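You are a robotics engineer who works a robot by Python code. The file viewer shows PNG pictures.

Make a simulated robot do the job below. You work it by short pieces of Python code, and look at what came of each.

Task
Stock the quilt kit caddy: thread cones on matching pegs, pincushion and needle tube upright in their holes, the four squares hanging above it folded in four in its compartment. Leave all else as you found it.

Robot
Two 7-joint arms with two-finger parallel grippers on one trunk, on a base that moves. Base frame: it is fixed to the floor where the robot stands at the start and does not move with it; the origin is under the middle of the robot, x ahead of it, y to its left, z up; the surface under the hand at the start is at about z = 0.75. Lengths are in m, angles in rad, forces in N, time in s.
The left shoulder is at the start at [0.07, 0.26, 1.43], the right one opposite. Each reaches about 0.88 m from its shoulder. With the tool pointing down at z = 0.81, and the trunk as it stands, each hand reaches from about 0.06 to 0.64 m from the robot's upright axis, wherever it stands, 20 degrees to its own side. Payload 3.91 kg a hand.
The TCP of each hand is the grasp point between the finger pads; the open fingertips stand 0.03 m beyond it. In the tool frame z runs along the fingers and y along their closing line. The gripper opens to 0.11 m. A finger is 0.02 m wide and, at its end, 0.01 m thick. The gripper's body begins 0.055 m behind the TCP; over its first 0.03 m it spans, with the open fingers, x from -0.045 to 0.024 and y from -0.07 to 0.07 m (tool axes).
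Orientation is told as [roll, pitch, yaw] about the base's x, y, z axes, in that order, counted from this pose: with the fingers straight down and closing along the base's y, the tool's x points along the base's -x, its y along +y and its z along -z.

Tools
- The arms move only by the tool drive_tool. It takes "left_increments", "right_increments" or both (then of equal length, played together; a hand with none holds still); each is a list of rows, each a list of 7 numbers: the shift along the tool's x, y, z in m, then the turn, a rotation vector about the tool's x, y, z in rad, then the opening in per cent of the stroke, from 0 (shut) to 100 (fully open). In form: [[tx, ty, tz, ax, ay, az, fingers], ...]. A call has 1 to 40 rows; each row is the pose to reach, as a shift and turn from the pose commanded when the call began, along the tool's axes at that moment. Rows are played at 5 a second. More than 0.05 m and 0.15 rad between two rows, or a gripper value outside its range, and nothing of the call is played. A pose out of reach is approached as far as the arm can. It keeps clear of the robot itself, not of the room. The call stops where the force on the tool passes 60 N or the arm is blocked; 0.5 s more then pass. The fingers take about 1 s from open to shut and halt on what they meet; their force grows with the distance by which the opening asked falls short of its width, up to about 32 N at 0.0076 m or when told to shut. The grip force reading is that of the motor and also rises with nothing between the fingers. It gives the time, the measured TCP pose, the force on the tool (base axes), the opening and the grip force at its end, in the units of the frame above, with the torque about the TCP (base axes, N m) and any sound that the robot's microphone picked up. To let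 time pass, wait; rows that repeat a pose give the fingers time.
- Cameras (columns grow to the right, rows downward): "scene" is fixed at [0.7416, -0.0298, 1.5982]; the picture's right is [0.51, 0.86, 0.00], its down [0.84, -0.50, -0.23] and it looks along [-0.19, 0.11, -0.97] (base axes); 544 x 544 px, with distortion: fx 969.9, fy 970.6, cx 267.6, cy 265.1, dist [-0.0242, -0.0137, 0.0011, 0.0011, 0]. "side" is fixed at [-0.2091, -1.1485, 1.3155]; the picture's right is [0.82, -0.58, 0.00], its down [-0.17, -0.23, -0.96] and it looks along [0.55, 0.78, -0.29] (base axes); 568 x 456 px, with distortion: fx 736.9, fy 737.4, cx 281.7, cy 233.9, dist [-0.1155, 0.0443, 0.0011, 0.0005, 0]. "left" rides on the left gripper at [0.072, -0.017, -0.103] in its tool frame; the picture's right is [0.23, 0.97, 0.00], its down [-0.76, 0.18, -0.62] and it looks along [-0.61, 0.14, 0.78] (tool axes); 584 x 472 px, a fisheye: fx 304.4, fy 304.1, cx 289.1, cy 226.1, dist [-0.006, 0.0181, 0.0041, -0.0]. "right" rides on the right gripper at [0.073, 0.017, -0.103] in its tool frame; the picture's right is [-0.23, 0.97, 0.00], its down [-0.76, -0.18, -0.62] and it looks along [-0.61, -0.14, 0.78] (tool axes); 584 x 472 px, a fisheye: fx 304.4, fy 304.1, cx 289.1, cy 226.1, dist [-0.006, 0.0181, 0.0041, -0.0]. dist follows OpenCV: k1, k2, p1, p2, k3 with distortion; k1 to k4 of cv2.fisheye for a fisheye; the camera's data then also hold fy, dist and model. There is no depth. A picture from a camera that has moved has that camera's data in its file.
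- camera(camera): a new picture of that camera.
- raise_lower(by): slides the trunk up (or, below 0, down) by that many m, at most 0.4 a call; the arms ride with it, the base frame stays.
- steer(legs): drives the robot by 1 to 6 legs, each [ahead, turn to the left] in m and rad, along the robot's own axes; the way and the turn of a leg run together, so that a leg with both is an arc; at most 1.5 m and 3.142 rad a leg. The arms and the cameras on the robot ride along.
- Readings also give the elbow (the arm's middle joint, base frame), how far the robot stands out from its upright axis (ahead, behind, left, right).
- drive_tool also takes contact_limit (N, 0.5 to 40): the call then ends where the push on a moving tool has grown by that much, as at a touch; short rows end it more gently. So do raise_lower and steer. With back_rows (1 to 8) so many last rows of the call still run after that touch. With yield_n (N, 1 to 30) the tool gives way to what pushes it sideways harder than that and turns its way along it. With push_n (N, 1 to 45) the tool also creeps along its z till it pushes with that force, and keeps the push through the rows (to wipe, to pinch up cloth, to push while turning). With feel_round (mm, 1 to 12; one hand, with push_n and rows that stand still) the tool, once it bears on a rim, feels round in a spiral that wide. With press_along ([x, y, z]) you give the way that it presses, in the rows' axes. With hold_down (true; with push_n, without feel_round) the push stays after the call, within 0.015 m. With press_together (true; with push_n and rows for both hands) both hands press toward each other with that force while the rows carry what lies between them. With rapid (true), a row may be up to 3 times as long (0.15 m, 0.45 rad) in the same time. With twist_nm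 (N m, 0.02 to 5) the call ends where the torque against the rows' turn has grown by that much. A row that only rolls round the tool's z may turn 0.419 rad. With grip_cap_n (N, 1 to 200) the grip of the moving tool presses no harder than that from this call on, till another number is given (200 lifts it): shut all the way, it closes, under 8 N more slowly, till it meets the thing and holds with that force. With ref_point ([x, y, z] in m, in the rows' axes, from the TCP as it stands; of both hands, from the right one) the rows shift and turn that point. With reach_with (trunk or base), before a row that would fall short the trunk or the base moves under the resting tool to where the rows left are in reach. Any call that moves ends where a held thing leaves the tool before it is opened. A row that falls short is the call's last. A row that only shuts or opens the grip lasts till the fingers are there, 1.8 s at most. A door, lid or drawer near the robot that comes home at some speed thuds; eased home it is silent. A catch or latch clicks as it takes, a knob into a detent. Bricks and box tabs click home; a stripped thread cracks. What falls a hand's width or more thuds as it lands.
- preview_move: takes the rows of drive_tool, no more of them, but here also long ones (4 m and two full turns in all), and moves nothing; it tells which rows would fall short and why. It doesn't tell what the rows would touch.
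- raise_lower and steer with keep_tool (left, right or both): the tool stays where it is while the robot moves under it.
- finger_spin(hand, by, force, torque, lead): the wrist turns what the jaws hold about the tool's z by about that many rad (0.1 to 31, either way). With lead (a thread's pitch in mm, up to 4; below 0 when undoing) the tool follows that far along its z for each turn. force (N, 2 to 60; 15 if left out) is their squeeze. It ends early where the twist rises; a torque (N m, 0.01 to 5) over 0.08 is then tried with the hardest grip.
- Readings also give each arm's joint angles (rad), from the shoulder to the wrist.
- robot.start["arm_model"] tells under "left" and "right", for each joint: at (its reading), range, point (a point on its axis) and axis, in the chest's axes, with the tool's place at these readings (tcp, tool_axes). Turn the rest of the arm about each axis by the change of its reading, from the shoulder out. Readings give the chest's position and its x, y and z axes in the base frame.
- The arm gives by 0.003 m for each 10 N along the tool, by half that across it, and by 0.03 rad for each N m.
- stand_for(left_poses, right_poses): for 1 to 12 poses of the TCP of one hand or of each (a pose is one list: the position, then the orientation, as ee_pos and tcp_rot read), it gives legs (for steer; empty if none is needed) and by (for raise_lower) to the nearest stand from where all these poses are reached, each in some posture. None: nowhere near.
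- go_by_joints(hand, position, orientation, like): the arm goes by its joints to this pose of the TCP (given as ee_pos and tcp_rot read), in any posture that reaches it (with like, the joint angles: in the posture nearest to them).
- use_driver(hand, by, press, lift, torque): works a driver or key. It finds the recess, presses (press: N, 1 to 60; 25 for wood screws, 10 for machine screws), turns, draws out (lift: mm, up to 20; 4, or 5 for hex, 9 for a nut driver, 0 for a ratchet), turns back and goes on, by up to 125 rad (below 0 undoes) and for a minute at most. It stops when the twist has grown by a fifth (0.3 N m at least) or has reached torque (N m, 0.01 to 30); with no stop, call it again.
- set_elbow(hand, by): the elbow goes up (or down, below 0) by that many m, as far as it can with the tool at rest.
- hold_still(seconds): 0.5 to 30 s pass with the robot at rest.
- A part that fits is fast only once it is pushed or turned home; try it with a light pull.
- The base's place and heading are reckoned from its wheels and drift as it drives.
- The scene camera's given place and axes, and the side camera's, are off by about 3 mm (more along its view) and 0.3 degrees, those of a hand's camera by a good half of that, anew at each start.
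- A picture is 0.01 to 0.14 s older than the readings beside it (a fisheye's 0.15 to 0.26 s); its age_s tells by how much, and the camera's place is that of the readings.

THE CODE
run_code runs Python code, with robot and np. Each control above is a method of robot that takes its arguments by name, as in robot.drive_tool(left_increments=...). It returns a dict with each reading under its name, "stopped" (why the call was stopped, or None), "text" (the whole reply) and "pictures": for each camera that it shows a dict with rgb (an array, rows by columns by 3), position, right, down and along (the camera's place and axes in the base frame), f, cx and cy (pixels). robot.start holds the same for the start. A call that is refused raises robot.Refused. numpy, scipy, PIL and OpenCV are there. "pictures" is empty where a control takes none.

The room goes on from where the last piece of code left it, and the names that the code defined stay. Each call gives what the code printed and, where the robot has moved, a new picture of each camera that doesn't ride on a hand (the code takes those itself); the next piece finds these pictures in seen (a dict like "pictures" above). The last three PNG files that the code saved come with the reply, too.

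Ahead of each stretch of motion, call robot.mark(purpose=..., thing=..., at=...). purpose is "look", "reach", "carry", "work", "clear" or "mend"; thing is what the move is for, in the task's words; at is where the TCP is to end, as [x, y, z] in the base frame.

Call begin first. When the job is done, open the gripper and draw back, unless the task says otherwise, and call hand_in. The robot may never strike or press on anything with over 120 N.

Request:
begin()

```text
The code runs in /workdir/runs/start0.
time_s: 0.0
left_ee_pos: [0.5181, 0.2182, 0.9404]
left_tcp_rot: [0.0, -0.002, 0.0]
left_wrist_force: [0.0, 0.0, 0.0]
left_wrist_torque: [0.0, 0.0, 0.0]
left_width: 0.1098
left_grip_force: 0.1
left_joint angles: [0.304, -0.059, -0.005, 1.531, -0.204, -1.84, 0.22]
left_elbow: [0.213, 0.238, 1.079]
right_ee_pos: [0.6032, -0.2636, 0.9786]
right_tcp_rot: [0.0, 0.0, 0.0]
right_wrist_force: [0.0, 0.0, 0.0]
right_wrist_torque: [0.0, 0.0, 0.0]
right_width: 0.1098
right_grip_force: 0.1
right_joint angles: [0.572, -0.024, 0.168, 1.23, -0.466, -1.82, 0.326]
right_elbow: [0.301, -0.256, 1.129]
trunk travel left (down, up): [-0.94, 0.0]
robot x, y, heading: [0.0015, 0.0031, -0.001]
stands out: [0.65, 0.28, 0.32, 0.34]
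chest position: [0.0002, -0.0, 1.4299]
chest axes: [[1.0, 0.0, -0.0002], [0.0, 1.0, 0.0], [0.0002, 0.0, 1.0]]
at 0 s; pictures: scene, side
```

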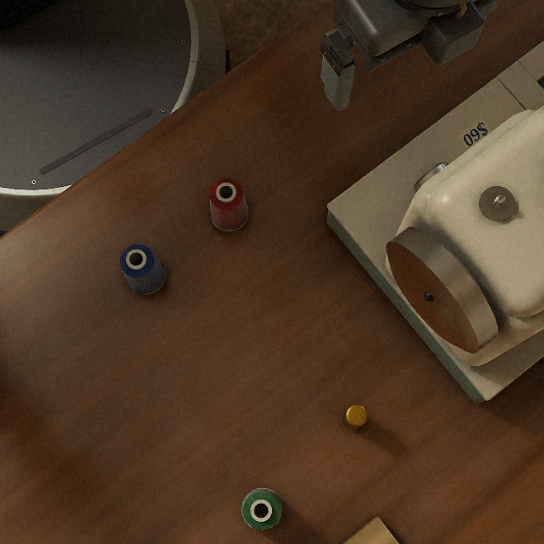

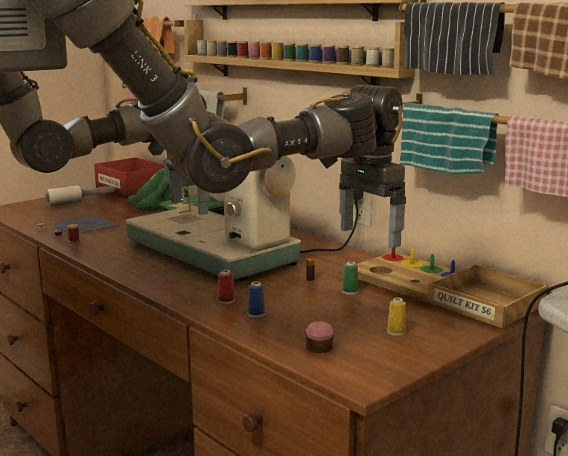

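```python
import cv2, json
from PIL import Image
print(robot.start.keys())
print(json.dumps(robot.start["arm_model"], default=str)[:4000])
P={}
for c in ["scene","side","left","right"]:
    r=robot.camera(camera=c)
    p=r["pictures"][c]; P[c]=p
    print(c,{k:v for k,v in p.items() if k!="rgb"})
def save(p,name,s=2,crop=None):
    im=p["rgb"] if isinstance(p,dict) else p
    if crop: im=im[crop[1]:crop[3],crop[0]:crop[2]]
    im=cv2.resize(np.ascontiguousarray(im),None,fx=s,fy=s,interpolation=cv2.INTER_CUBIC)
    Image.fromarray(im).save(name)
save(P["side"],"side.png",2.5); save(P["left"],"left.png"); save(P["right"],"right.png")
```

```text
dict_keys(['stopped', 'text', 'time_s', 'left_ee_pos', 'left_tcp_rot', 'left_wrist_force', 'left_wrist_torque', 'left_width', 'left_grip_force', 'left_joint angles', 'left_elbow', 'right_ee_pos', 'right_tcp_rot', 'right_wrist_force', 'right_wrist_torque', 'right_width', 'right_grip_force', 'right_joint angles', 'right_elbow', 'trunk travel left (down, up)', 'robot x, y, heading', 'stands out', 'chest position', 'chest axes', 'pictures', 'arm_model'])
{"left": {"at": [0.30421, -0.05847, -0.00454, 1.53135, -0.20508, -1.84028, 0.21956], "range": [[-1.15192, 2.96706], [-0.40143, 2.56563], [-2.56563, 2.56563], [0.03491, 2.51327], [-1.46608, 1.46608], [-2.00713, 2.00713], [-3.00197, 3.00197]], "point": [[0.0698, 0.1878, 0.0001], [0.0698, 0.2602, 0.0001], [0.1037, 0.2535, -0.108], [0.2125, 0.2379, -0.351], [0.4446, 0.2345, -0.3201], [0.5175, 0.2183, -0.2993], [0.5176, 0.2182, -0.3543]], "axis": [[0.0, -1.0, 0.0], [0.954, 0.0, 0.2997], [-0.2992, 0.0585, 0.9524], [-0.0218, -0.9983, 0.0544], [-0.2613, 0.0582, 0.9635], [-0.2178, -0.976, -0.0001], [-0.0016, 0.0003, 1.0]], "slides": [false, false, false, false, false, false, false], "tcp": [0.5178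, 0.2182, -0.4893], "tool_axes": [[-1.0, 0.0, -0.0016], [0.0, 1.0, -0.0003], [0.0016, -0.0003, -1.0]]}, "right": {"at": [0.57282, -0.02513, 0.16703, 1.23063, -0.46688, -1.81985, 0.32707], "range": [[-1.15192, 2.96706], [-0.40143, 2.56563], [-2.56563, 2.56563], [0.03491, 2.51327], [-1.46608, 1.46608], [-2.00713, 2.00713], [-3.00197, 3.00197]], "point": [[0.0698, -0.1878, 0.0001], [0.0698, -0.2601, 0.0001], [0.1313, -0.2573, -0.0953], [0.3006, -0.2558, -0.3013], [0.5316, -0.2877, -0.2802], [0.6027, -0.2636, -0.261], [0.6028, -0.2636, -0.316]], "axis": [[0.0, -1.0, 0.0], [-0.8403, 0.0, -0.5422], [0.542, 0.0251, -0.84], [-0.1262, -0.9858, -0.1109], [0.2338, 0.0791, -0.9691], [0.3212, -0.947, 0.0002], [0.0004, 0.0, -1.0]], "slides": [false, false, false, false, false, false, false], "tcp": [0.6028, -0.2636, -0.451], "tool_axes": [[-1.0, 0.0, -0.0004], [0.0, 1.0, 0.0], [0.0004, 0.0, -1.0]]}}
scene {'position': array([ 0.7416, -0.0298,  1.5982]), 'right': array([0.5093, 0.8606, 0.    ]), 'down': array([ 0.8385, -0.4962, -0.2251]), 'along': array([-0.1938,  0.1147, -0.9743]), 'f': 969.9, 'cx': 267.6, 'cy': 265.1, 'fy': 970.6, 'dist': array([-0.0242, -0.0137,  0.0011,  0.0011,  0.    ]), 'model': 'radial', 'age_s': 0.035}
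side {'position': array([-0.2091, -1.1485,  1.3155]), 'right': array([ 0.8168, -0.577 ,  0.    ]), 'down': array([-0.1658, -0.2347, -0.9578]), 'along': array([ 0.5526,  0.7823, -0.2874]), 'f': 736.9, 'cx': 281.7, 'cy': 233.9, 'fy': 737.4, 'dist': array([-0.1155,  0.0443,  0.0011,  0.0005,  0.    ]), 'model': 'radial', 'age_s': 0.039}
left {'position': array([0.446 , 0.2014, 1.044 ]), 'right': array([-2.269e-01,  9.740e-01,  1.000e-04]), 'down': array([0.7605, 0.1772, 0.6246]), 'along': array([ 0.6084,  0.1418, -0.7809]), 'f': 304.4, 'cx': 289.1, 'cy': 226.1, 'fy': 304.1, 'dist': array([-0.006 ,  0.0181,  0.0041, -0.    ]), 'model': 'fisheye', 'age_s': 0.22}
right {'position': array([ 0.5305, -0.2471,  1.0817]), 'right': array([2.278e-01, 9.737e-01, 9.000e-04]), 'down': array([ 0.7611, -0.1786,  0.6236]), 'along': array([ 0.6073, -0.1413, -0.7818]), 'f': 304.4, 'cx': 289.1, 'cy': 226.1, 'fy': 304.1, 'dist': array([-0.006 ,  0.0181,  0.0041, -0.    ]), 'model': 'fisheye', 'age_s': 0.248}
at 0 s; pictures: side.png, left.png, right.png
```

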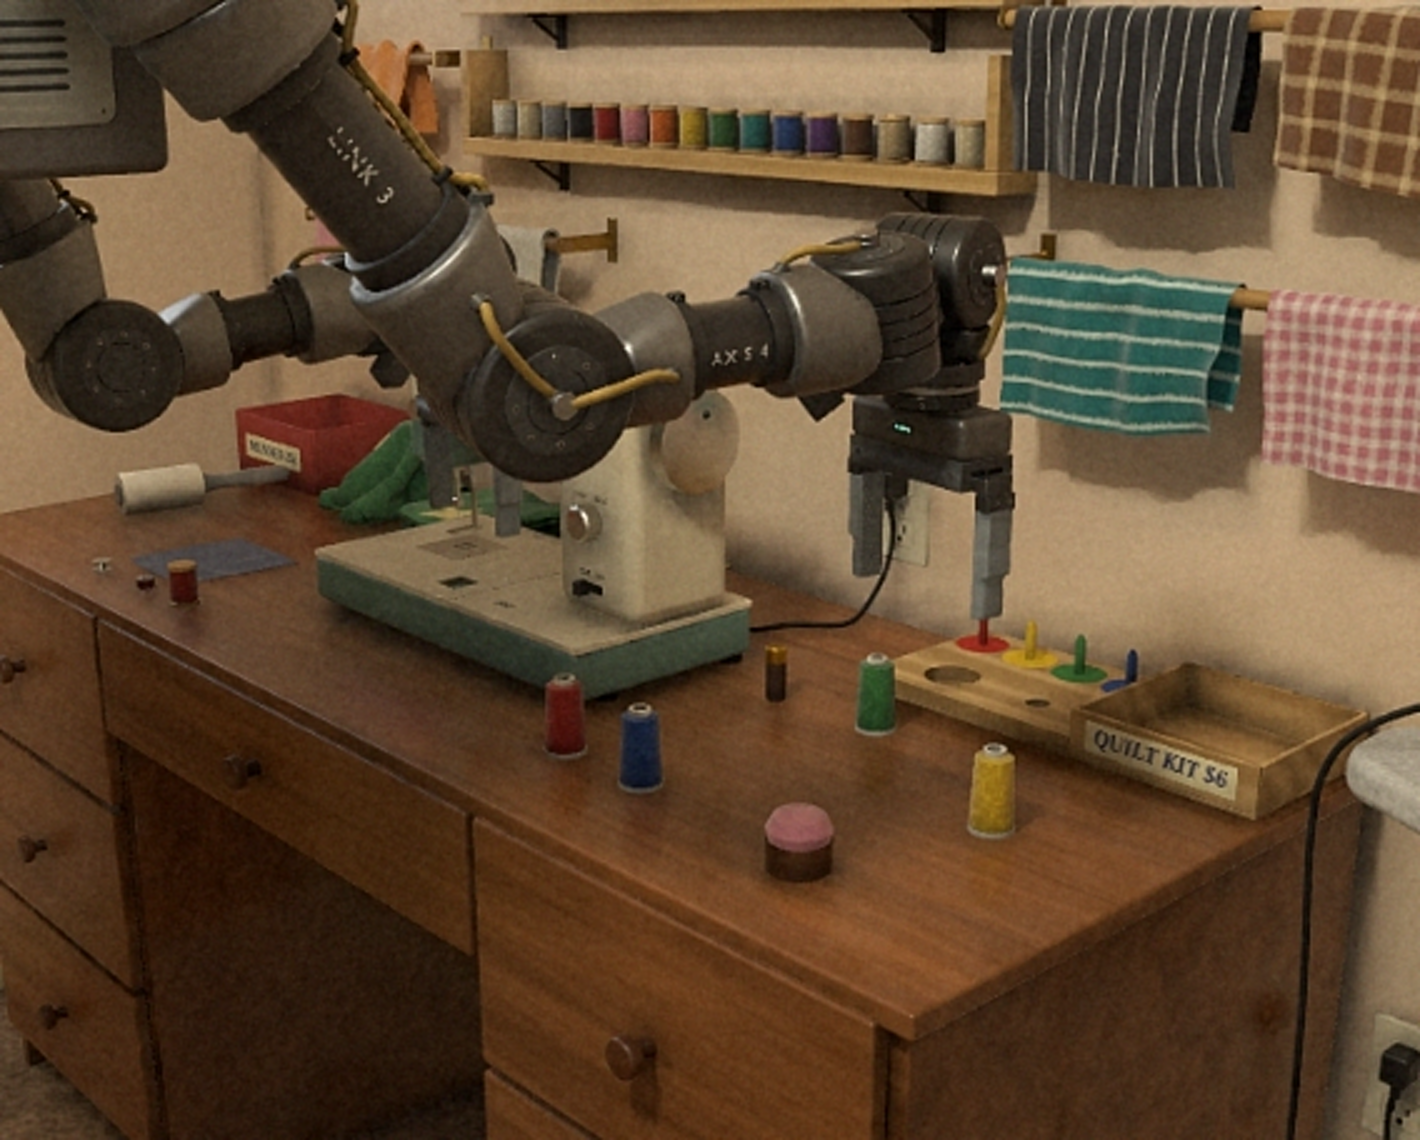

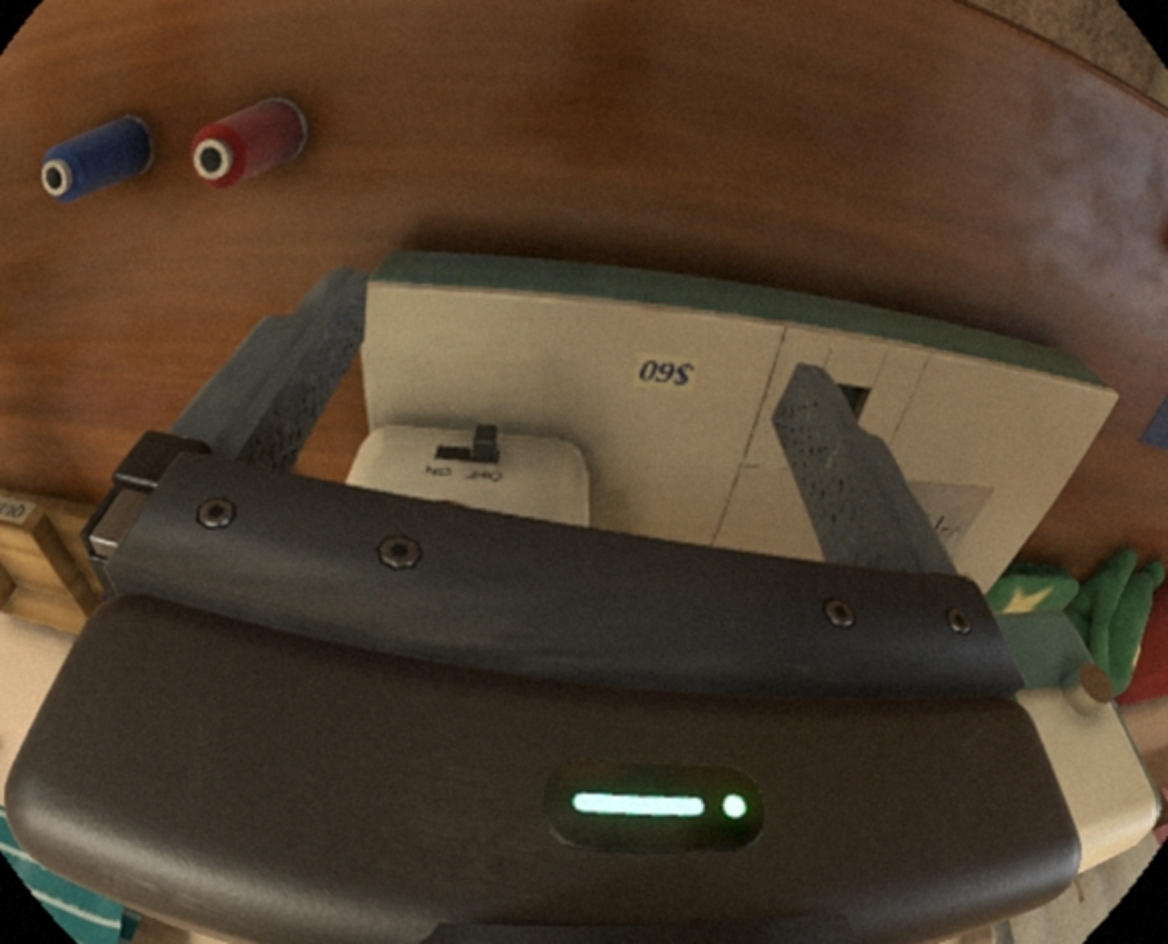

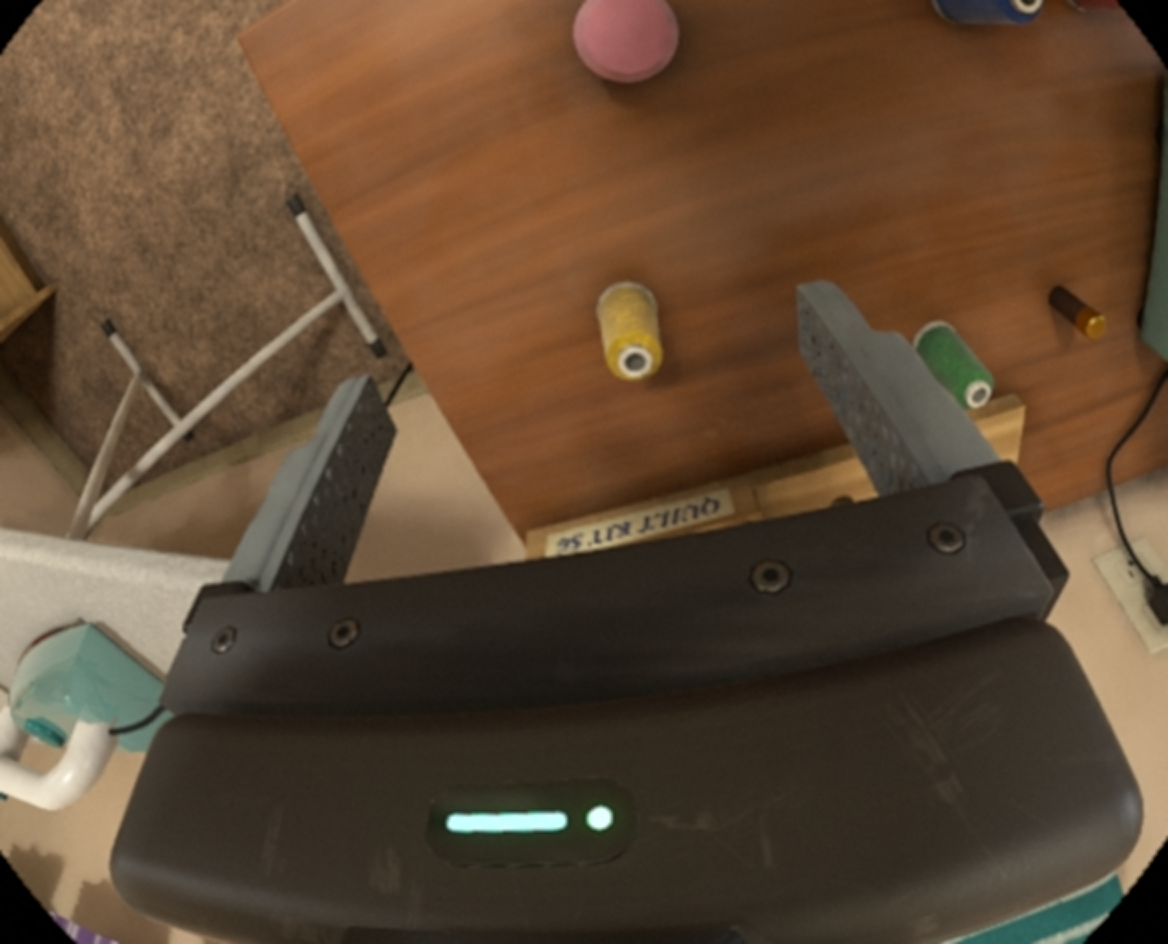

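```python
from scipy.spatial.transform import Rotation as Rot
from scipy.optimize import least_squares
def Kof(p): return np.array([[p['f'],0,p['cx']],[0,p['fy'],p['cy']],[0,0,1.]])
def Rof(p):
    M=np.array([p['right'],p['down'],p['along']],float)
    u,_,v=np.linalg.svd(M); return u@v
def ray(p,uv):
    uv=np.array(uv,float).reshape(-1,1,2)
    if p['model']=='fisheye':
        d=np.array(p['dist']);x=(uv[:,0,0]-p['cx'])/p['f'];y=(uv[:,0,1]-p['cy'])/p['fy']
        rd=np.hypot(x,y);th=rd.copy()
        for _ in range(20):
            t2=th*th; th=rd/(1+d[0]*t2+d[1]*t2**2+d[2]*t2**3+d[3]*t2**4)
        s=np.sin(th)/np.maximum(rd,1e-9)
        v=np.stack([x*s,y*s,np.cos(th)],1)
    else:
        n=cv2.undistortPoints(uv,Kof(p),np.array(p['dist']))[:,0]
        v=np.c_[n,np.ones(len(n))]; v/=np.linalg.norm(v,axis=1)[:,None]
    v=v@Rof(p)
    return v[0] if len(v)==1 else v
def proj(p,X):
    X=np.array(X,float).reshape(-1,3); c=(X-p['position'])@Rof(p).T
    if p['model']=='fisheye':
        d=p['dist']; r=np.hypot(c[:,0],c[:,1]); th=np.arctan2(r,c[:,2]);t2=th*th
        rd=th*(1+d[0]*t2+d[1]*t2**2+d[2]*t2**3+d[3]*t2**4)
        s=rd/np.maximum(r,1e-9)
        o=np.stack([p['cx']+p['f']*c[:,0]*s,p['cy']+p['fy']*c[:,1]*s],1)
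    else:
        o=cv2.projectPoints(c,np.zeros(3),np.zeros(3),Kof(p),np.array(p['dist']))[0][:,0]
    return o[0] if len(o)==1 else o
def onplane(p,uv,val,ax=2):
    d=ray(p,uv); o=np.array(p['position'])
    if d.ndim==1: return o+d*(val-o[ax])/d[ax]
    return o+d*((val-o[ax])/d[:,ax])[:,None]
def tri(obs):
    A=np.zeros((3,3));b=np.zeros(3)
    for p,uv in obs:
        d=ray(p,uv);M=np.eye(3)-np.outer(d,d);A+=M;b+=M@p['position']
    X=np.linalg.solve(A,b)
    return X,[np.round(proj(p,X)-uv,1) for p,uv in obs]
def zoom(p,crop,s,name=None,grid=10,pts=None,gain=1.0):
    im=p['rgb'] if isinstance(p,dict) else p
    x0,y0,x1,y1=crop
    im=np.ascontiguousarray(im[y0:y1,x0:x1])
    if gain!=1: im=np.clip(255*(im/255.)**(1/gain),0,255).astype(np.uint8)
    im=cv2.resize(im,None,fx=s,fy=s,interpolation=cv2.INTER_CUBIC)
    if grid:
        for x in range((x0//grid+1)*grid,x1,grid):
            X=int((x-x0+.5)*s); cv2.line(im,(X,0),(X,8),(255,255,0),1); cv2.putText(im,str(x),(X-12,20),0,0.35,(255,255,0),1)
        for y in range((y0//grid+1)*grid,y1,grid):
            Y=int((y-y0+.5)*s); cv2.line(im,(0,Y),(8,Y),(255,255,0),1); cv2.putText(im,str(y),(10,Y+4),0,0.35,(255,255,0),1)
    if pts is not None:
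        for q in np.array(pts).reshape(-1,2):
            cv2.circle(im,(int((q[0]-x0+.5)*s),int((q[1]-y0+.5)*s)),1,(0,255,255),-1)
    if name: Image.fromarray(im).save(name)
    return im
def avgpic(c,n=4):
    ps=[robot.camera(camera=c)["pictures"][c] for _ in range(n)]
    p=dict(ps[-1]); p['rgb']=np.mean([q['rgb'].astype(float) for q in ps],0).round().astype(np.uint8); return p
np.set_printoptions(precision=4,suppress=True,linewidth=160)
P0={c:avgpic(c) for c in ["scene","side","left","right"]}
zoom(P0['side'],(340,230,568,350),6,'a.png',gain=1.3)
zoom(P0['side'],(380,0,568,220),6,'b.png',gain=1.3)
zoom(P0['scene'],(0,0,544,544),2.5,'c.png',grid=20,gain=1.3)
```

```text
at 0 s; pictures: a.png, b.png, c.png
```

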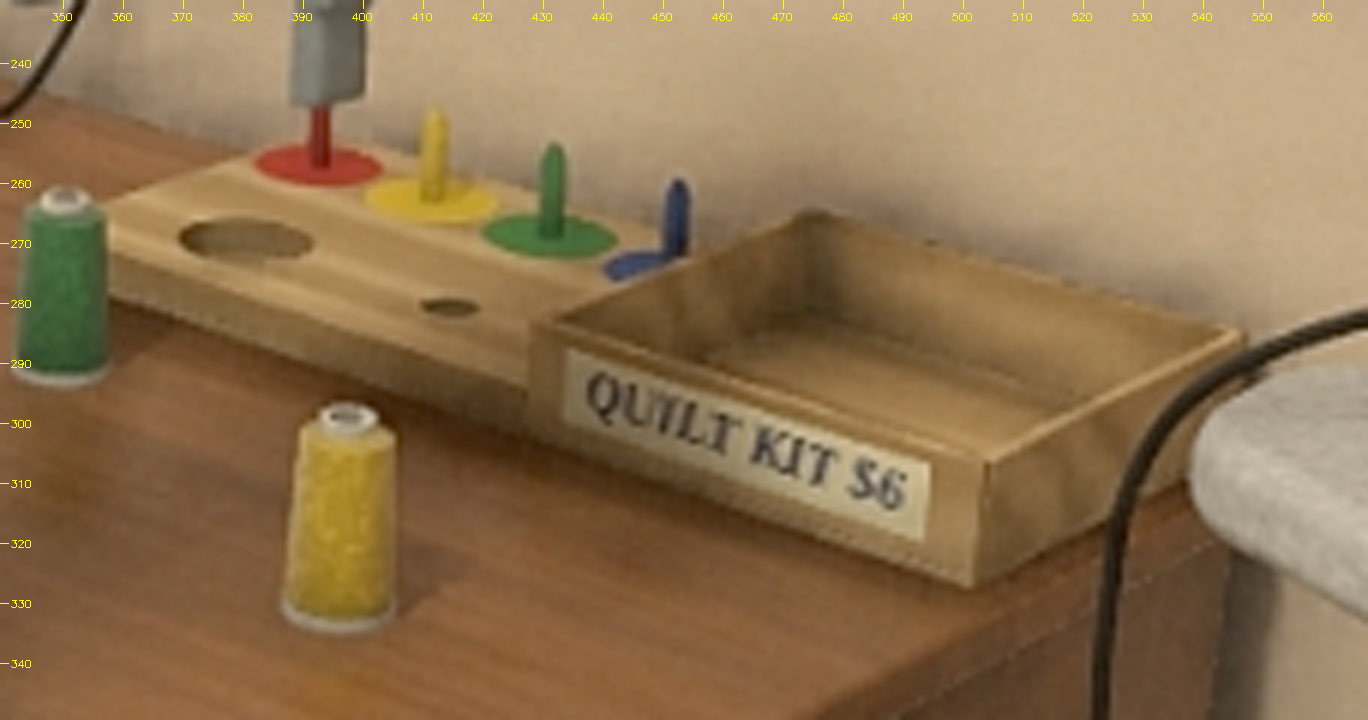

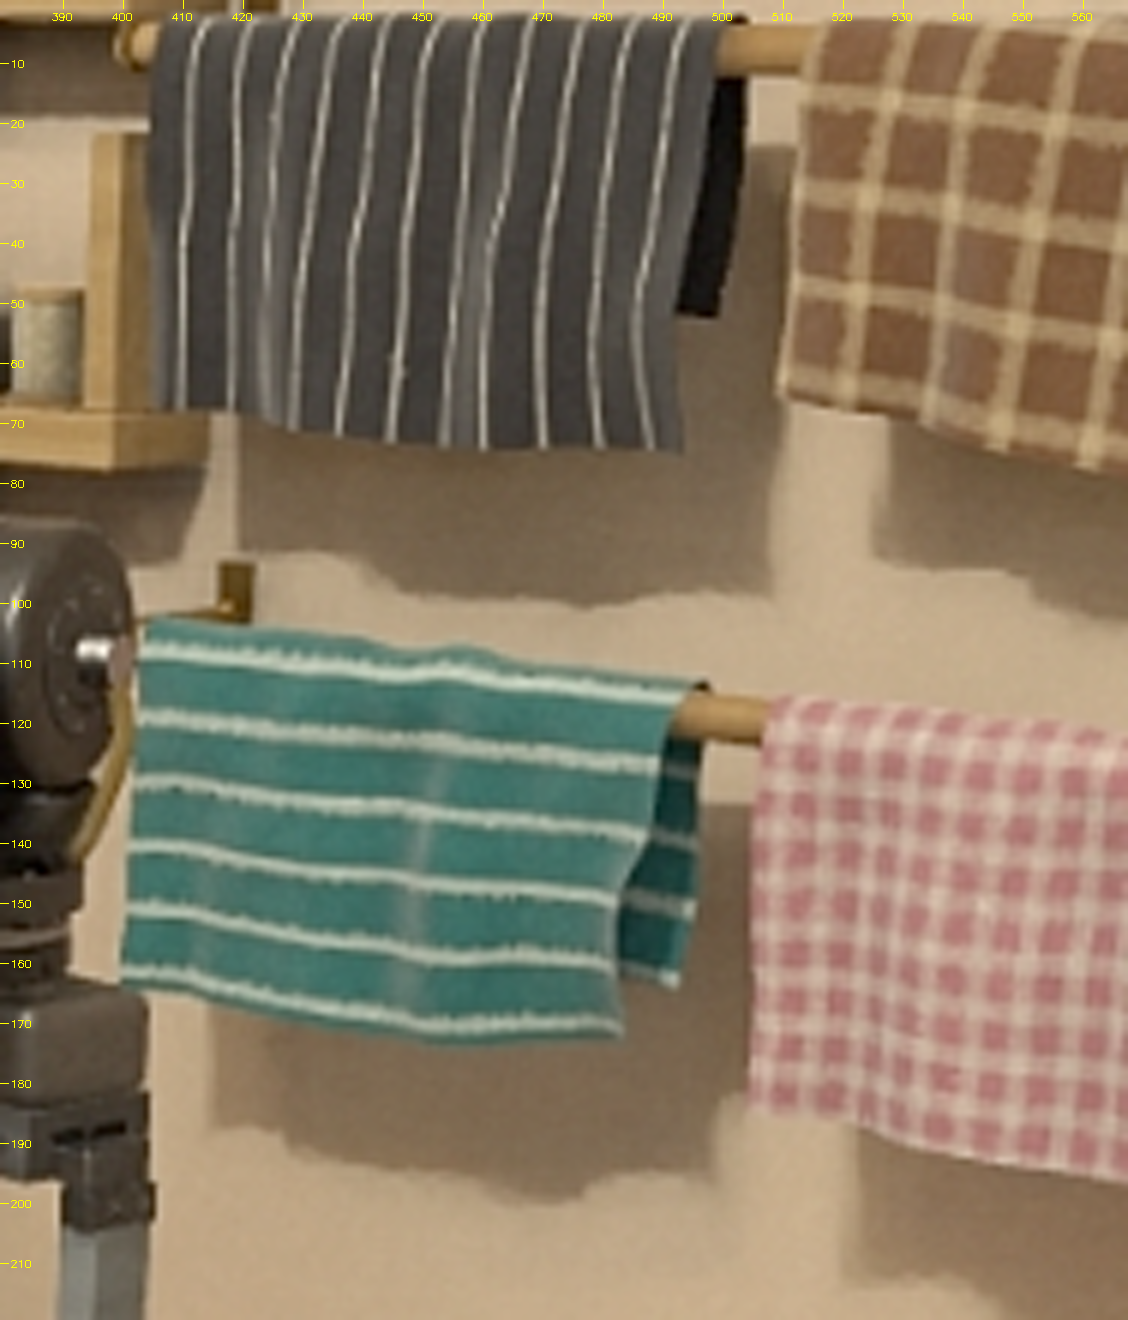

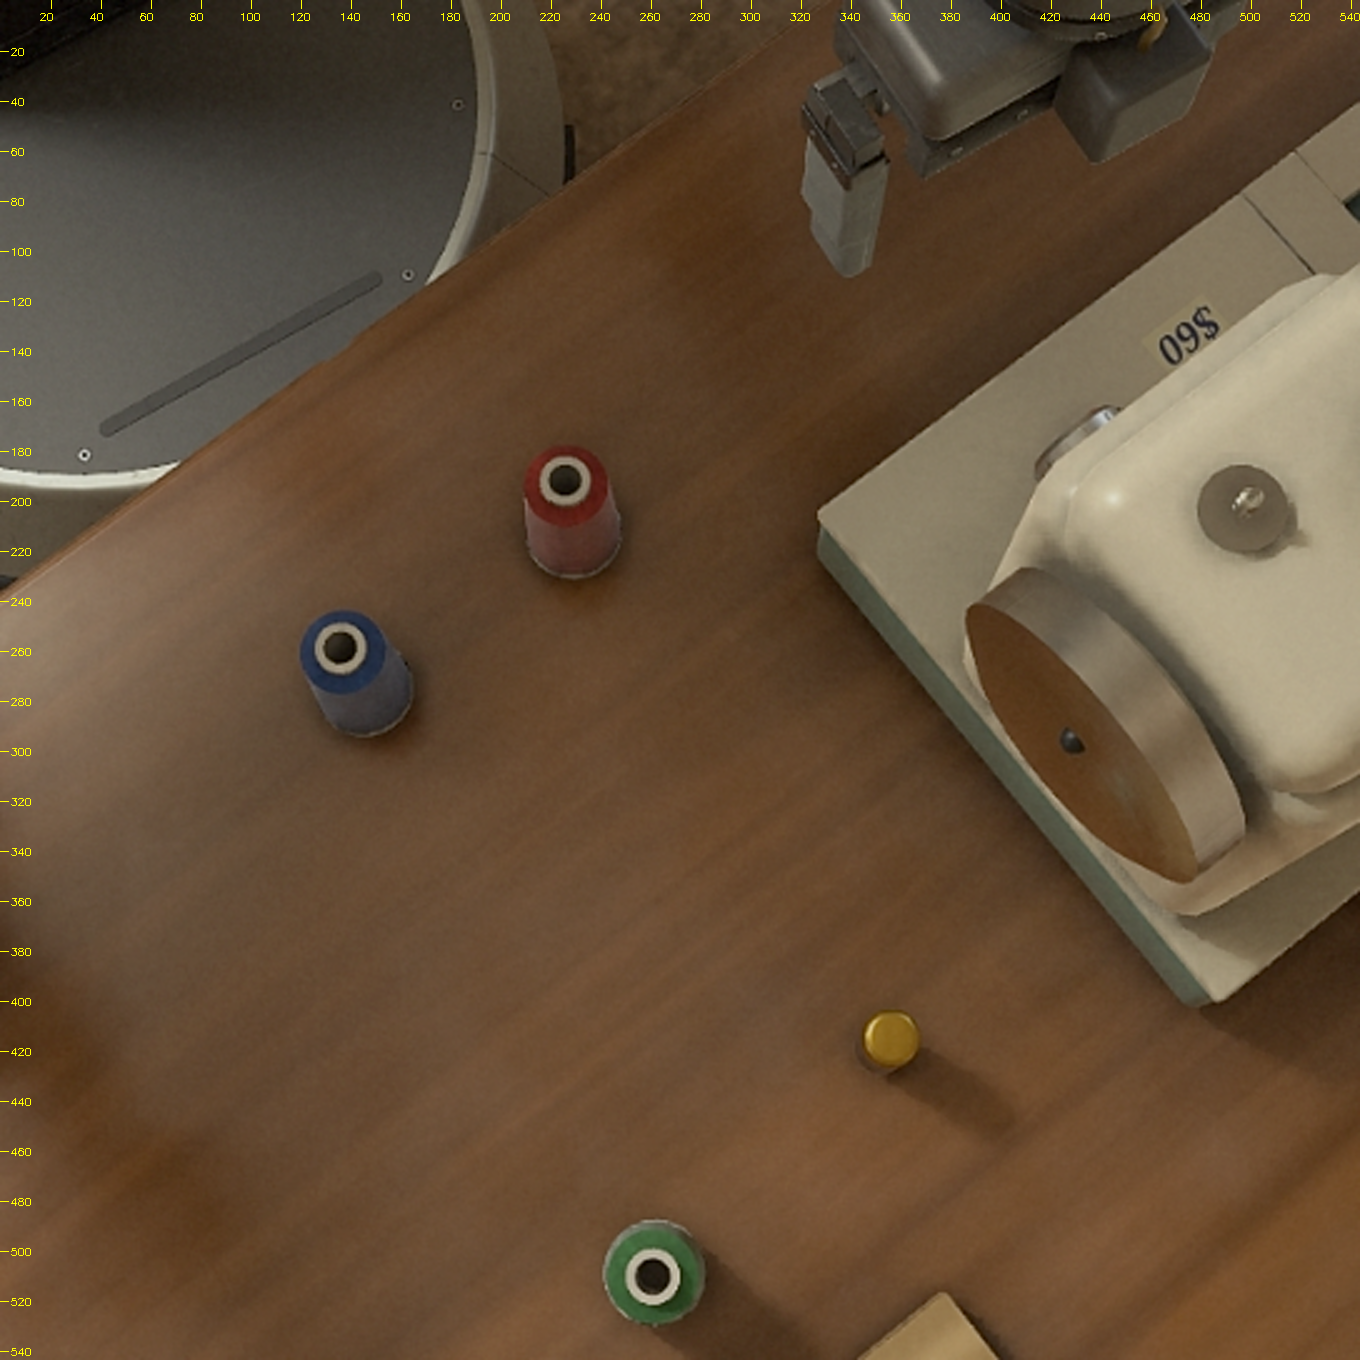

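```python
zoom(P0['side'],(200,240,420,370),6,'a.png',gain=1.3)
zoom(P0['right'],(250,0,584,300),4,'b.png',gain=1.3)
zoom(P0['left'],(0,30,220,150),6,'c.png',gain=1.3)
```

```text
at 0 s; pictures: a.png, b.png, c.png
```

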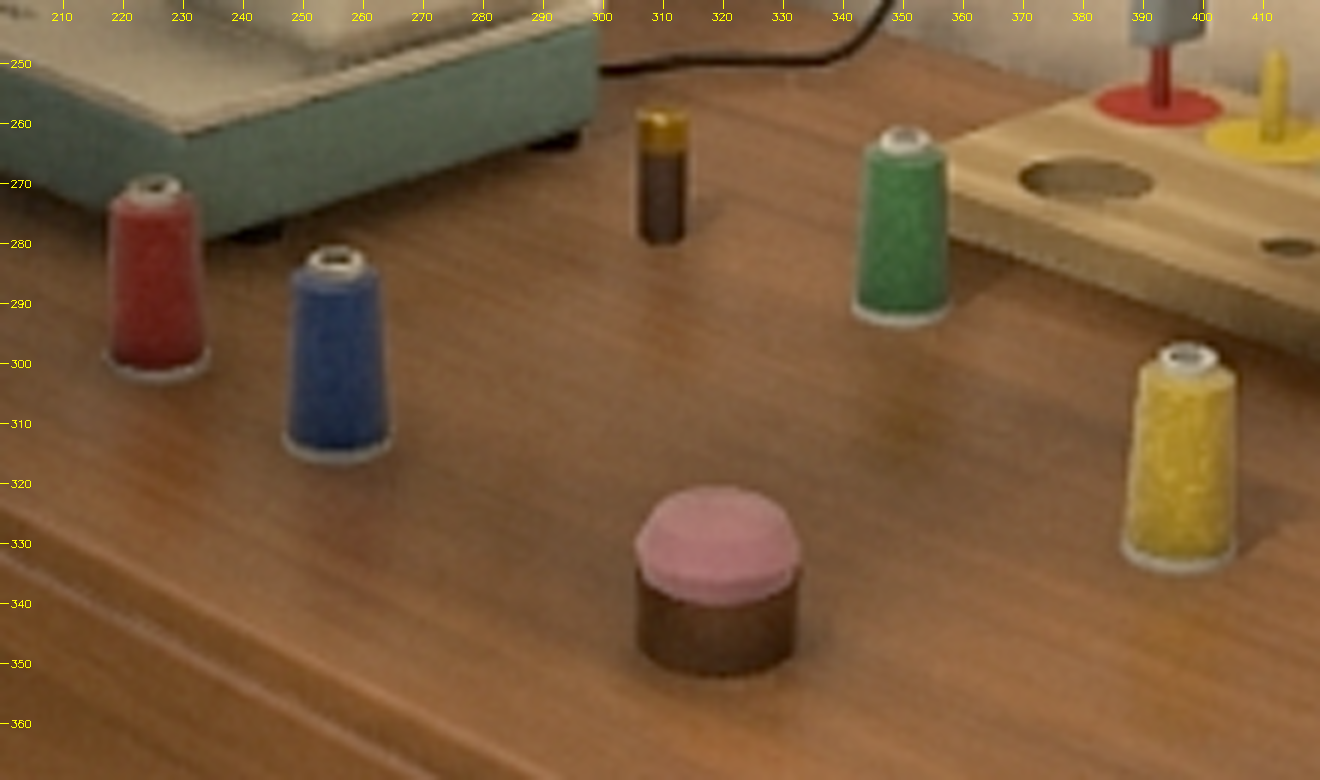

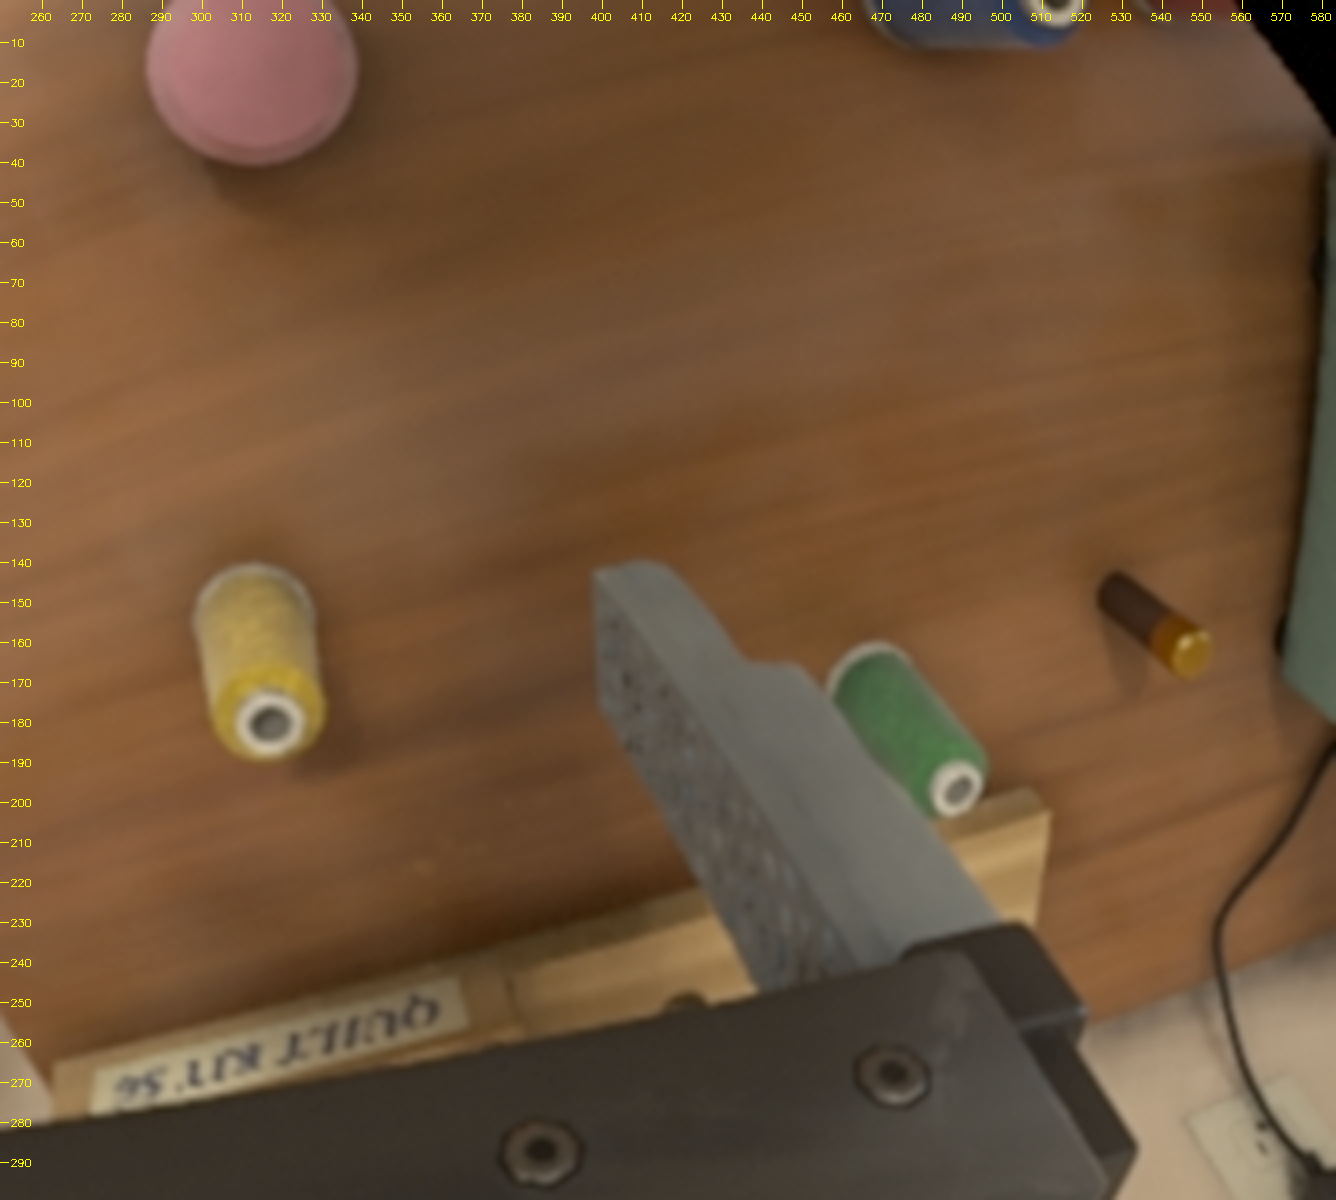

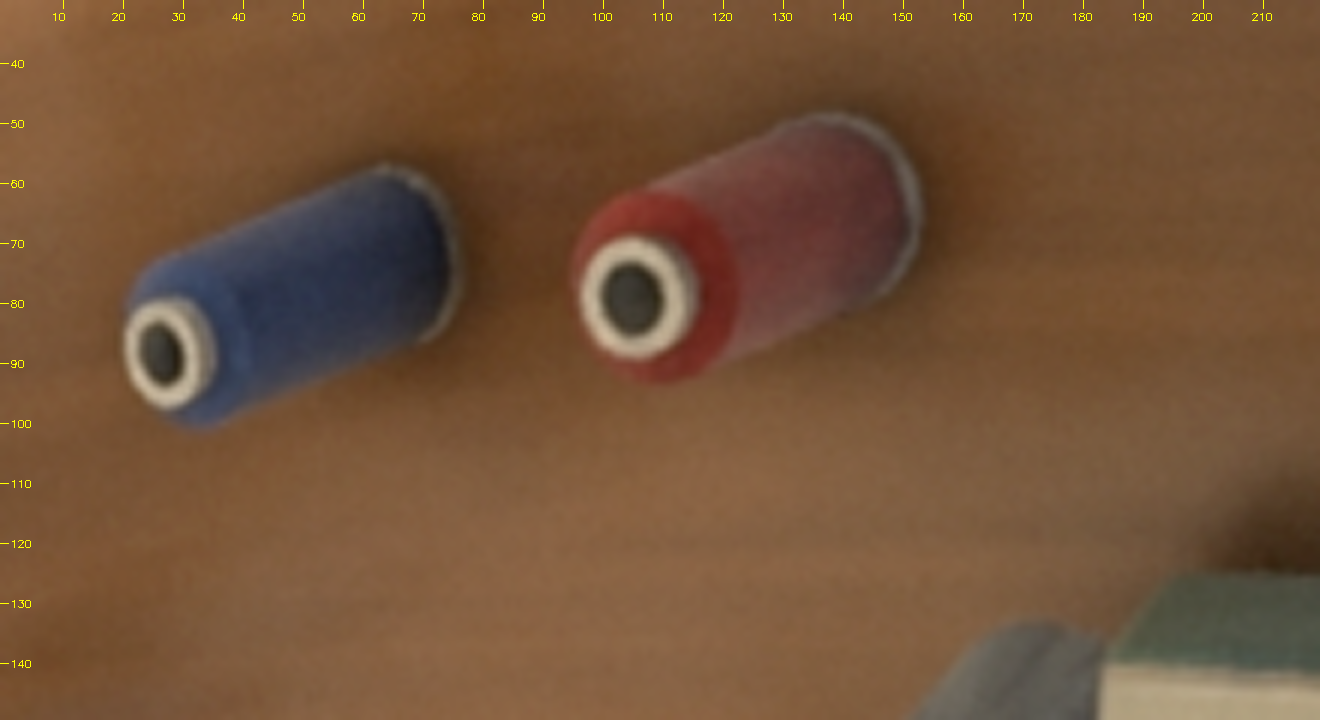

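```python
S,D,L,R=P0['scene'],P0['side'],P0['left'],P0['right']
def z2(crop,s,xy): return (crop[0]+xy[0]/s-.5, crop[1]+xy[1]/s-.5)
cS=lambda x,y:z2((0,0),2.5,(x,y)); cD=lambda x,y:z2((200,240),6,(x,y)); cR=lambda x,y:z2((250,0),4,(x,y)); cL=lambda x,y:z2((0,30),6,(x,y)); cD2=lambda x,y:z2((340,230),6,(x,y)); cD3=lambda x,y:z2((380,0),6,(x,y))
obs={'red':[(S,cS(565,480)),(D,cD(154,186)),(L,cL(632,298))],
'blue':[(S,cS(340,648)),(D,cD(336,259)),(L,cL(161,354)),(R,cR(1057,0))],
'green':[(S,cS(653,1276)),(D,cD(905,137)),(R,cR(958,790))],
'yellow':[(D,cD(1188,355)),(R,cR(270,722))],
'tube':[(S,cS(892,1038)),(D,cD(662,115)),(R,cR(1191,653))],
'caddy_corner':[(S,cS(944,1292)),(R,cR(1050,812))],
'mach':[(S,cS(818,514)),(D,cD(182,136)),(L,cL(1103,664))],
'cadR_bot':[(D,cD2(972,590)),(R,cR(53,1062))],
'lab':[(D,cD2(562,419)),(R,cR(457,977))],
'lab2':[(D,cD2(924,542)),(R,cR(92,1071))],
}
for k,v in obs.items(): print(k,*tri(v))
print('bases', [onplane(D,cD(*q),0.75) for q in [(157,359),(339,439),(902,309),(1179,549),(662,236),(717,645)]])
print('pinc',tri([(D,cD(718,548)),(R,cR(252,66))]))
print('pegs',[onplane(D,cD2(*q),0.775) for q in [(320,165),(433,201),(551,236),(674,269)]])
print('holes',[onplane(D,cD2(*q),0.775) for q in [(247,240),(450,307)]])
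print('box',[onplane(D,cD2(*q),0.80) for q in [(530,321),(815,207),(1250,334),(982,463)]])
print('desk corner',onplane(D,(365.5,414),0.75),tri([(D,(366,407)),(R,(119.5,20))]))
print('desk edge',onplane(S,[cS(0,596),cS(800,10)],0.75))
```

```text
red [0.51   0.0641 0.8161] [array([-1.9, -3.2]), array([1. , 0.2]), array([1.5, 1.5])]
blue [ 0.5231 -0.0302  0.8142] [array([-2. , -1.4]), array([1.8, 1.1]), array([1.3, 2.2]), array([ 2.9, -2.9])]
green [ 0.7511 -0.0435  0.814 ] [array([-1.9, -0.9]), array([1.5, 1.1]), array([3.2, 0.1])]
yellow [ 0.6822 -0.2536  0.8197] [array([ 0.6, -0.3]), array([ 0.4, -1.2])]
tube [0.726  0.0628 0.7973] [array([-1.1, -1.3]), array([1.5, 1.3]), array([2.8, 0.2])]
caddy_corner [0.808  0.0364 0.7652] [array([-0.4,  1.8]), array([ 0.7, -0.7])]
mach [0.562  0.1339 0.8037] [array([-1.2, -2.1]), array([0.4, 0.4]), array([0.6, 1.7])]
cadR_bot [ 0.848  -0.3626  0.7571] [array([-0.1,  0.1]), array([-0. ,  0.1])]
lab [ 0.8265 -0.2083  0.77  ] [array([ 0.3, -0.3]), array([ 0.1, -0.6])]
lab2 [ 0.8444 -0.3456  0.7685] [array([ 0., -0.]), array([ 0. , -0.1])]
bases [array([0.5131, 0.0742, 0.75  ]), array([ 0.5255, -0.0208,  0.75  ]), array([ 0.7532, -0.0372,  0.75  ]), array([ 0.6896, -0.2451,  0.75  ]), array([0.7292, 0.0715, 0.75  ]), array([ 0.5306, -0.2157,  0.75  ])]
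pinc (array([ 0.528 , -0.2233,  0.7844]), [array([1.6, 0.1]), array([ 1.5, -2.6])])
pegs [array([0.9332, 0.0225, 0.775 ]), array([ 0.9384, -0.0337,  0.775 ]), array([ 0.9458, -0.0876,  0.775 ]), array([ 0.9559, -0.1389,  0.775 ])]
holes [array([ 0.851 , -0.0255,  0.775 ]), array([ 0.8613, -0.1197,  0.775 ])]
box [array([ 0.824 , -0.1925,  0.8   ]), array([ 0.9933, -0.1704,  0.8   ]), array([ 1.0117, -0.3431,  0.8   ]), array([ 0.8469, -0.3626,  0.8   ])]
desk corner [ 0.4454 -0.4366  0.75  ] (array([ 0.464 , -0.4205,  0.7484]), [array([ 1.7, -0.2]), array([ 0.7, -2.2])])
desk edge [[ 0.4274 -0.1261  0.75  ]
 [ 0.3766  0.244   0.75  ]]
at 0 s; pictures: none, as the robot has not moved
```

```python
TH=0.137
Rd=Rot.from_euler('z',TH).as_matrix()
def toD(X): return np.array(X)@Rd
def toB(X): return np.array(X)@Rd.T
def onu(p,uv,u):
    d=toD(ray(p,uv));o=toD(p['position']);return o+d*(u-o[0])/d[0]
print('desk back',toD(onplane(D,cD(1000,72),0.75)),toD(onplane(R,cR(1300,945),0.75)),toD(onplane(R,cR(1100,1020),0.75)))
for u in [0.90,0.93,0.96]:
    print(u,'teal',[onu(D,cD3(*q),u) for q in [(148,618),(700,682),(122,985),(622,1036)]])
    print(u,'pink',[onu(D,cD3(*q),u) for q in [(770,698),(750,1110),(1127,1180)]])
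    print(u,'dark',[onu(D,cD3(*q),u) for q in [(160,20),(720,18),(155,410),(684,450)]])
    print(u,'brown',[onu(D,cD3(*q),u) for q in [(810,25),(778,397),(1127,475)]])
    print(u,'tealR',[onu(R,q,u) for q in [(490,469),(525,455),(559,438)]], 'teal L',[onu(L,q,u) for q in [(3,410),(60,455)]])
print('bracket',onu(D,cD3(236,595),1.0))
print('iron board',toD(onplane(D,(538.5,306),0.85)),toD(onplane(R,[(0,265),(110,281)],0.85)),toD(onplane(R,[(147,100),(190,176),(53,162)],0.0)))
print('wheel',toD(tri([(S,cS(1072,741)),(D,(282.5,165))])[0]),'knob',toD(tri([(S,cS(1065,440)),(D,(231,209))])[0]))
print('knobs',onu(D,(249,423),0.39),onu(D,(96,307),0.39),'ped',onu(D,(191,380),0.42))
print('base rim',onplane(S,[cS(0,478),cS(100,480),cS(440,270),cS(490,60),cS(565,100)],0.3))
zoom(P0['right'],(0,0,584,472),2.3,'b.png',grid=20,gain=1.3)
zoom(P0['side'],(0,0,568,456),2.4,'a.png',grid=20,gain=1.7)
```

```text
desk back [0.9728 0.0137 0.75  ] [0.974  0.1281 0.75  ] [ 0.9688 -0.0109  0.75  ]
0.9 teal [array([ 0.9   , -0.1393,  1.1357]), array([ 0.9   , -0.3624,  1.1356]), array([ 0.9   , -0.1345,  1.0025]), array([ 0.9   , -0.343 ,  1.0165])]
0.9 pink [array([ 0.9   , -0.388 ,  1.1331]), array([ 0.9   , -0.3926,  0.9999]), array([ 0.9   , -0.5237,  1.0005])]
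0.9 dark [array([ 0.9   , -0.1345,  1.3416]), array([ 0.9   , -0.3535,  1.3423]), array([ 0.9   , -0.1387,  1.2086]), array([ 0.9   , -0.3506,  1.2085])]
0.9 brown [array([ 0.9   , -0.3851,  1.3403]), array([ 0.9   , -0.3829,  1.2271]), array([ 0.9   , -0.5013,  1.2116])]
0.9 tealR [array([ 0.9   , -0.2319,  1.0813]), array([ 0.9   , -0.1873,  1.0796]), array([ 0.9   , -0.1403,  1.0765])] teal L [array([ 0.9   , -0.264 ,  1.0077]), array([ 0.9   , -0.1347,  1.0382])]
0.93 teal [array([ 0.93  , -0.1163,  1.1315]), array([ 0.93  , -0.3446,  1.1313]), array([ 0.93  , -0.1114,  0.9951]), array([ 0.93  , -0.3248,  1.0094])]
0.93 pink [array([ 0.93  , -0.3709,  1.1288]), array([ 0.93  , -0.3756,  0.9924]), array([ 0.93  , -0.5098,  0.993 ])]
0.93 dark [array([ 0.93  , -0.1114,  1.3423]), array([ 0.93  , -0.3355,  1.3429]), array([ 0.93  , -0.1157,  1.2061]), array([ 0.93  , -0.3326,  1.2059])]
0.93 brown [array([ 0.93  , -0.3679,  1.3409]), array([ 0.93  , -0.3657,  1.225 ]), array([ 0.93  , -0.4869,  1.2091])]
0.93 tealR [array([ 0.93  , -0.2256,  1.0813]), array([ 0.93  , -0.1777,  1.0794]), array([ 0.93  , -0.1273,  1.0761])] teal L [array([ 0.93  , -0.292 ,  1.0052]), array([ 0.93  , -0.1537,  1.0378])]
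0.96 teal [array([ 0.96  , -0.0932,  1.1272]), array([ 0.96  , -0.3269,  1.127 ]), array([ 0.96  , -0.0882,  0.9877]), array([ 0.96  , -0.3066,  1.0023])]
0.96 pink [array([ 0.96  , -0.3537,  1.1245]), array([ 0.96  , -0.3586,  0.9849]), array([ 0.96  , -0.4959,  0.9855])]
0.96 dark [array([ 0.96  , -0.0882,  1.3429]), array([ 0.96  , -0.3176,  1.3436]), array([ 0.96  , -0.0926,  1.2035]), array([ 0.96  , -0.3146,  1.2034])]
0.96 brown [array([ 0.96  , -0.3507,  1.3415]), array([ 0.96  , -0.3484,  1.2229]), array([ 0.96  , -0.4724,  1.2066])]
0.96 tealR [array([ 0.96  , -0.2193,  1.0813]), array([ 0.96  , -0.1682,  1.0793]), array([ 0.96  , -0.1143,  1.0757])] teal L [array([ 0.96  , -0.3201,  1.0026]), array([ 0.96  , -0.1728,  1.0374])]
bracket [ 1.     -0.1035  1.1338]
iron board [ 0.7235 -0.5766  0.85  ] [[ 0.5695 -0.8588  0.85  ]
 [ 0.6661 -0.6407  0.85  ]] [[ 0.5323 -0.9091  0.    ]
 [ 0.898  -0.9164  0.    ]
 [ 0.5247 -1.5395  0.    ]]
wheel [0.6995 0.0226 1.0032] knob [0.6232 0.1065 0.9031]
knobs [ 0.39   -0.2166  0.6093] [0.39   0.3217 0.6723] ped [ 0.42   -0.0001  0.601 ]
base rim [[ 0.1996 -0.1462  0.3   ]
 [ 0.2295 -0.0983  0.3   ]
 [ 0.2175  0.1273  0.3   ]
 [ 0.118   0.2167  0.3   ]
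 [ 0.1624  0.2417  0.3   ]]
at 0 s; pictures: b.png, a.png
```

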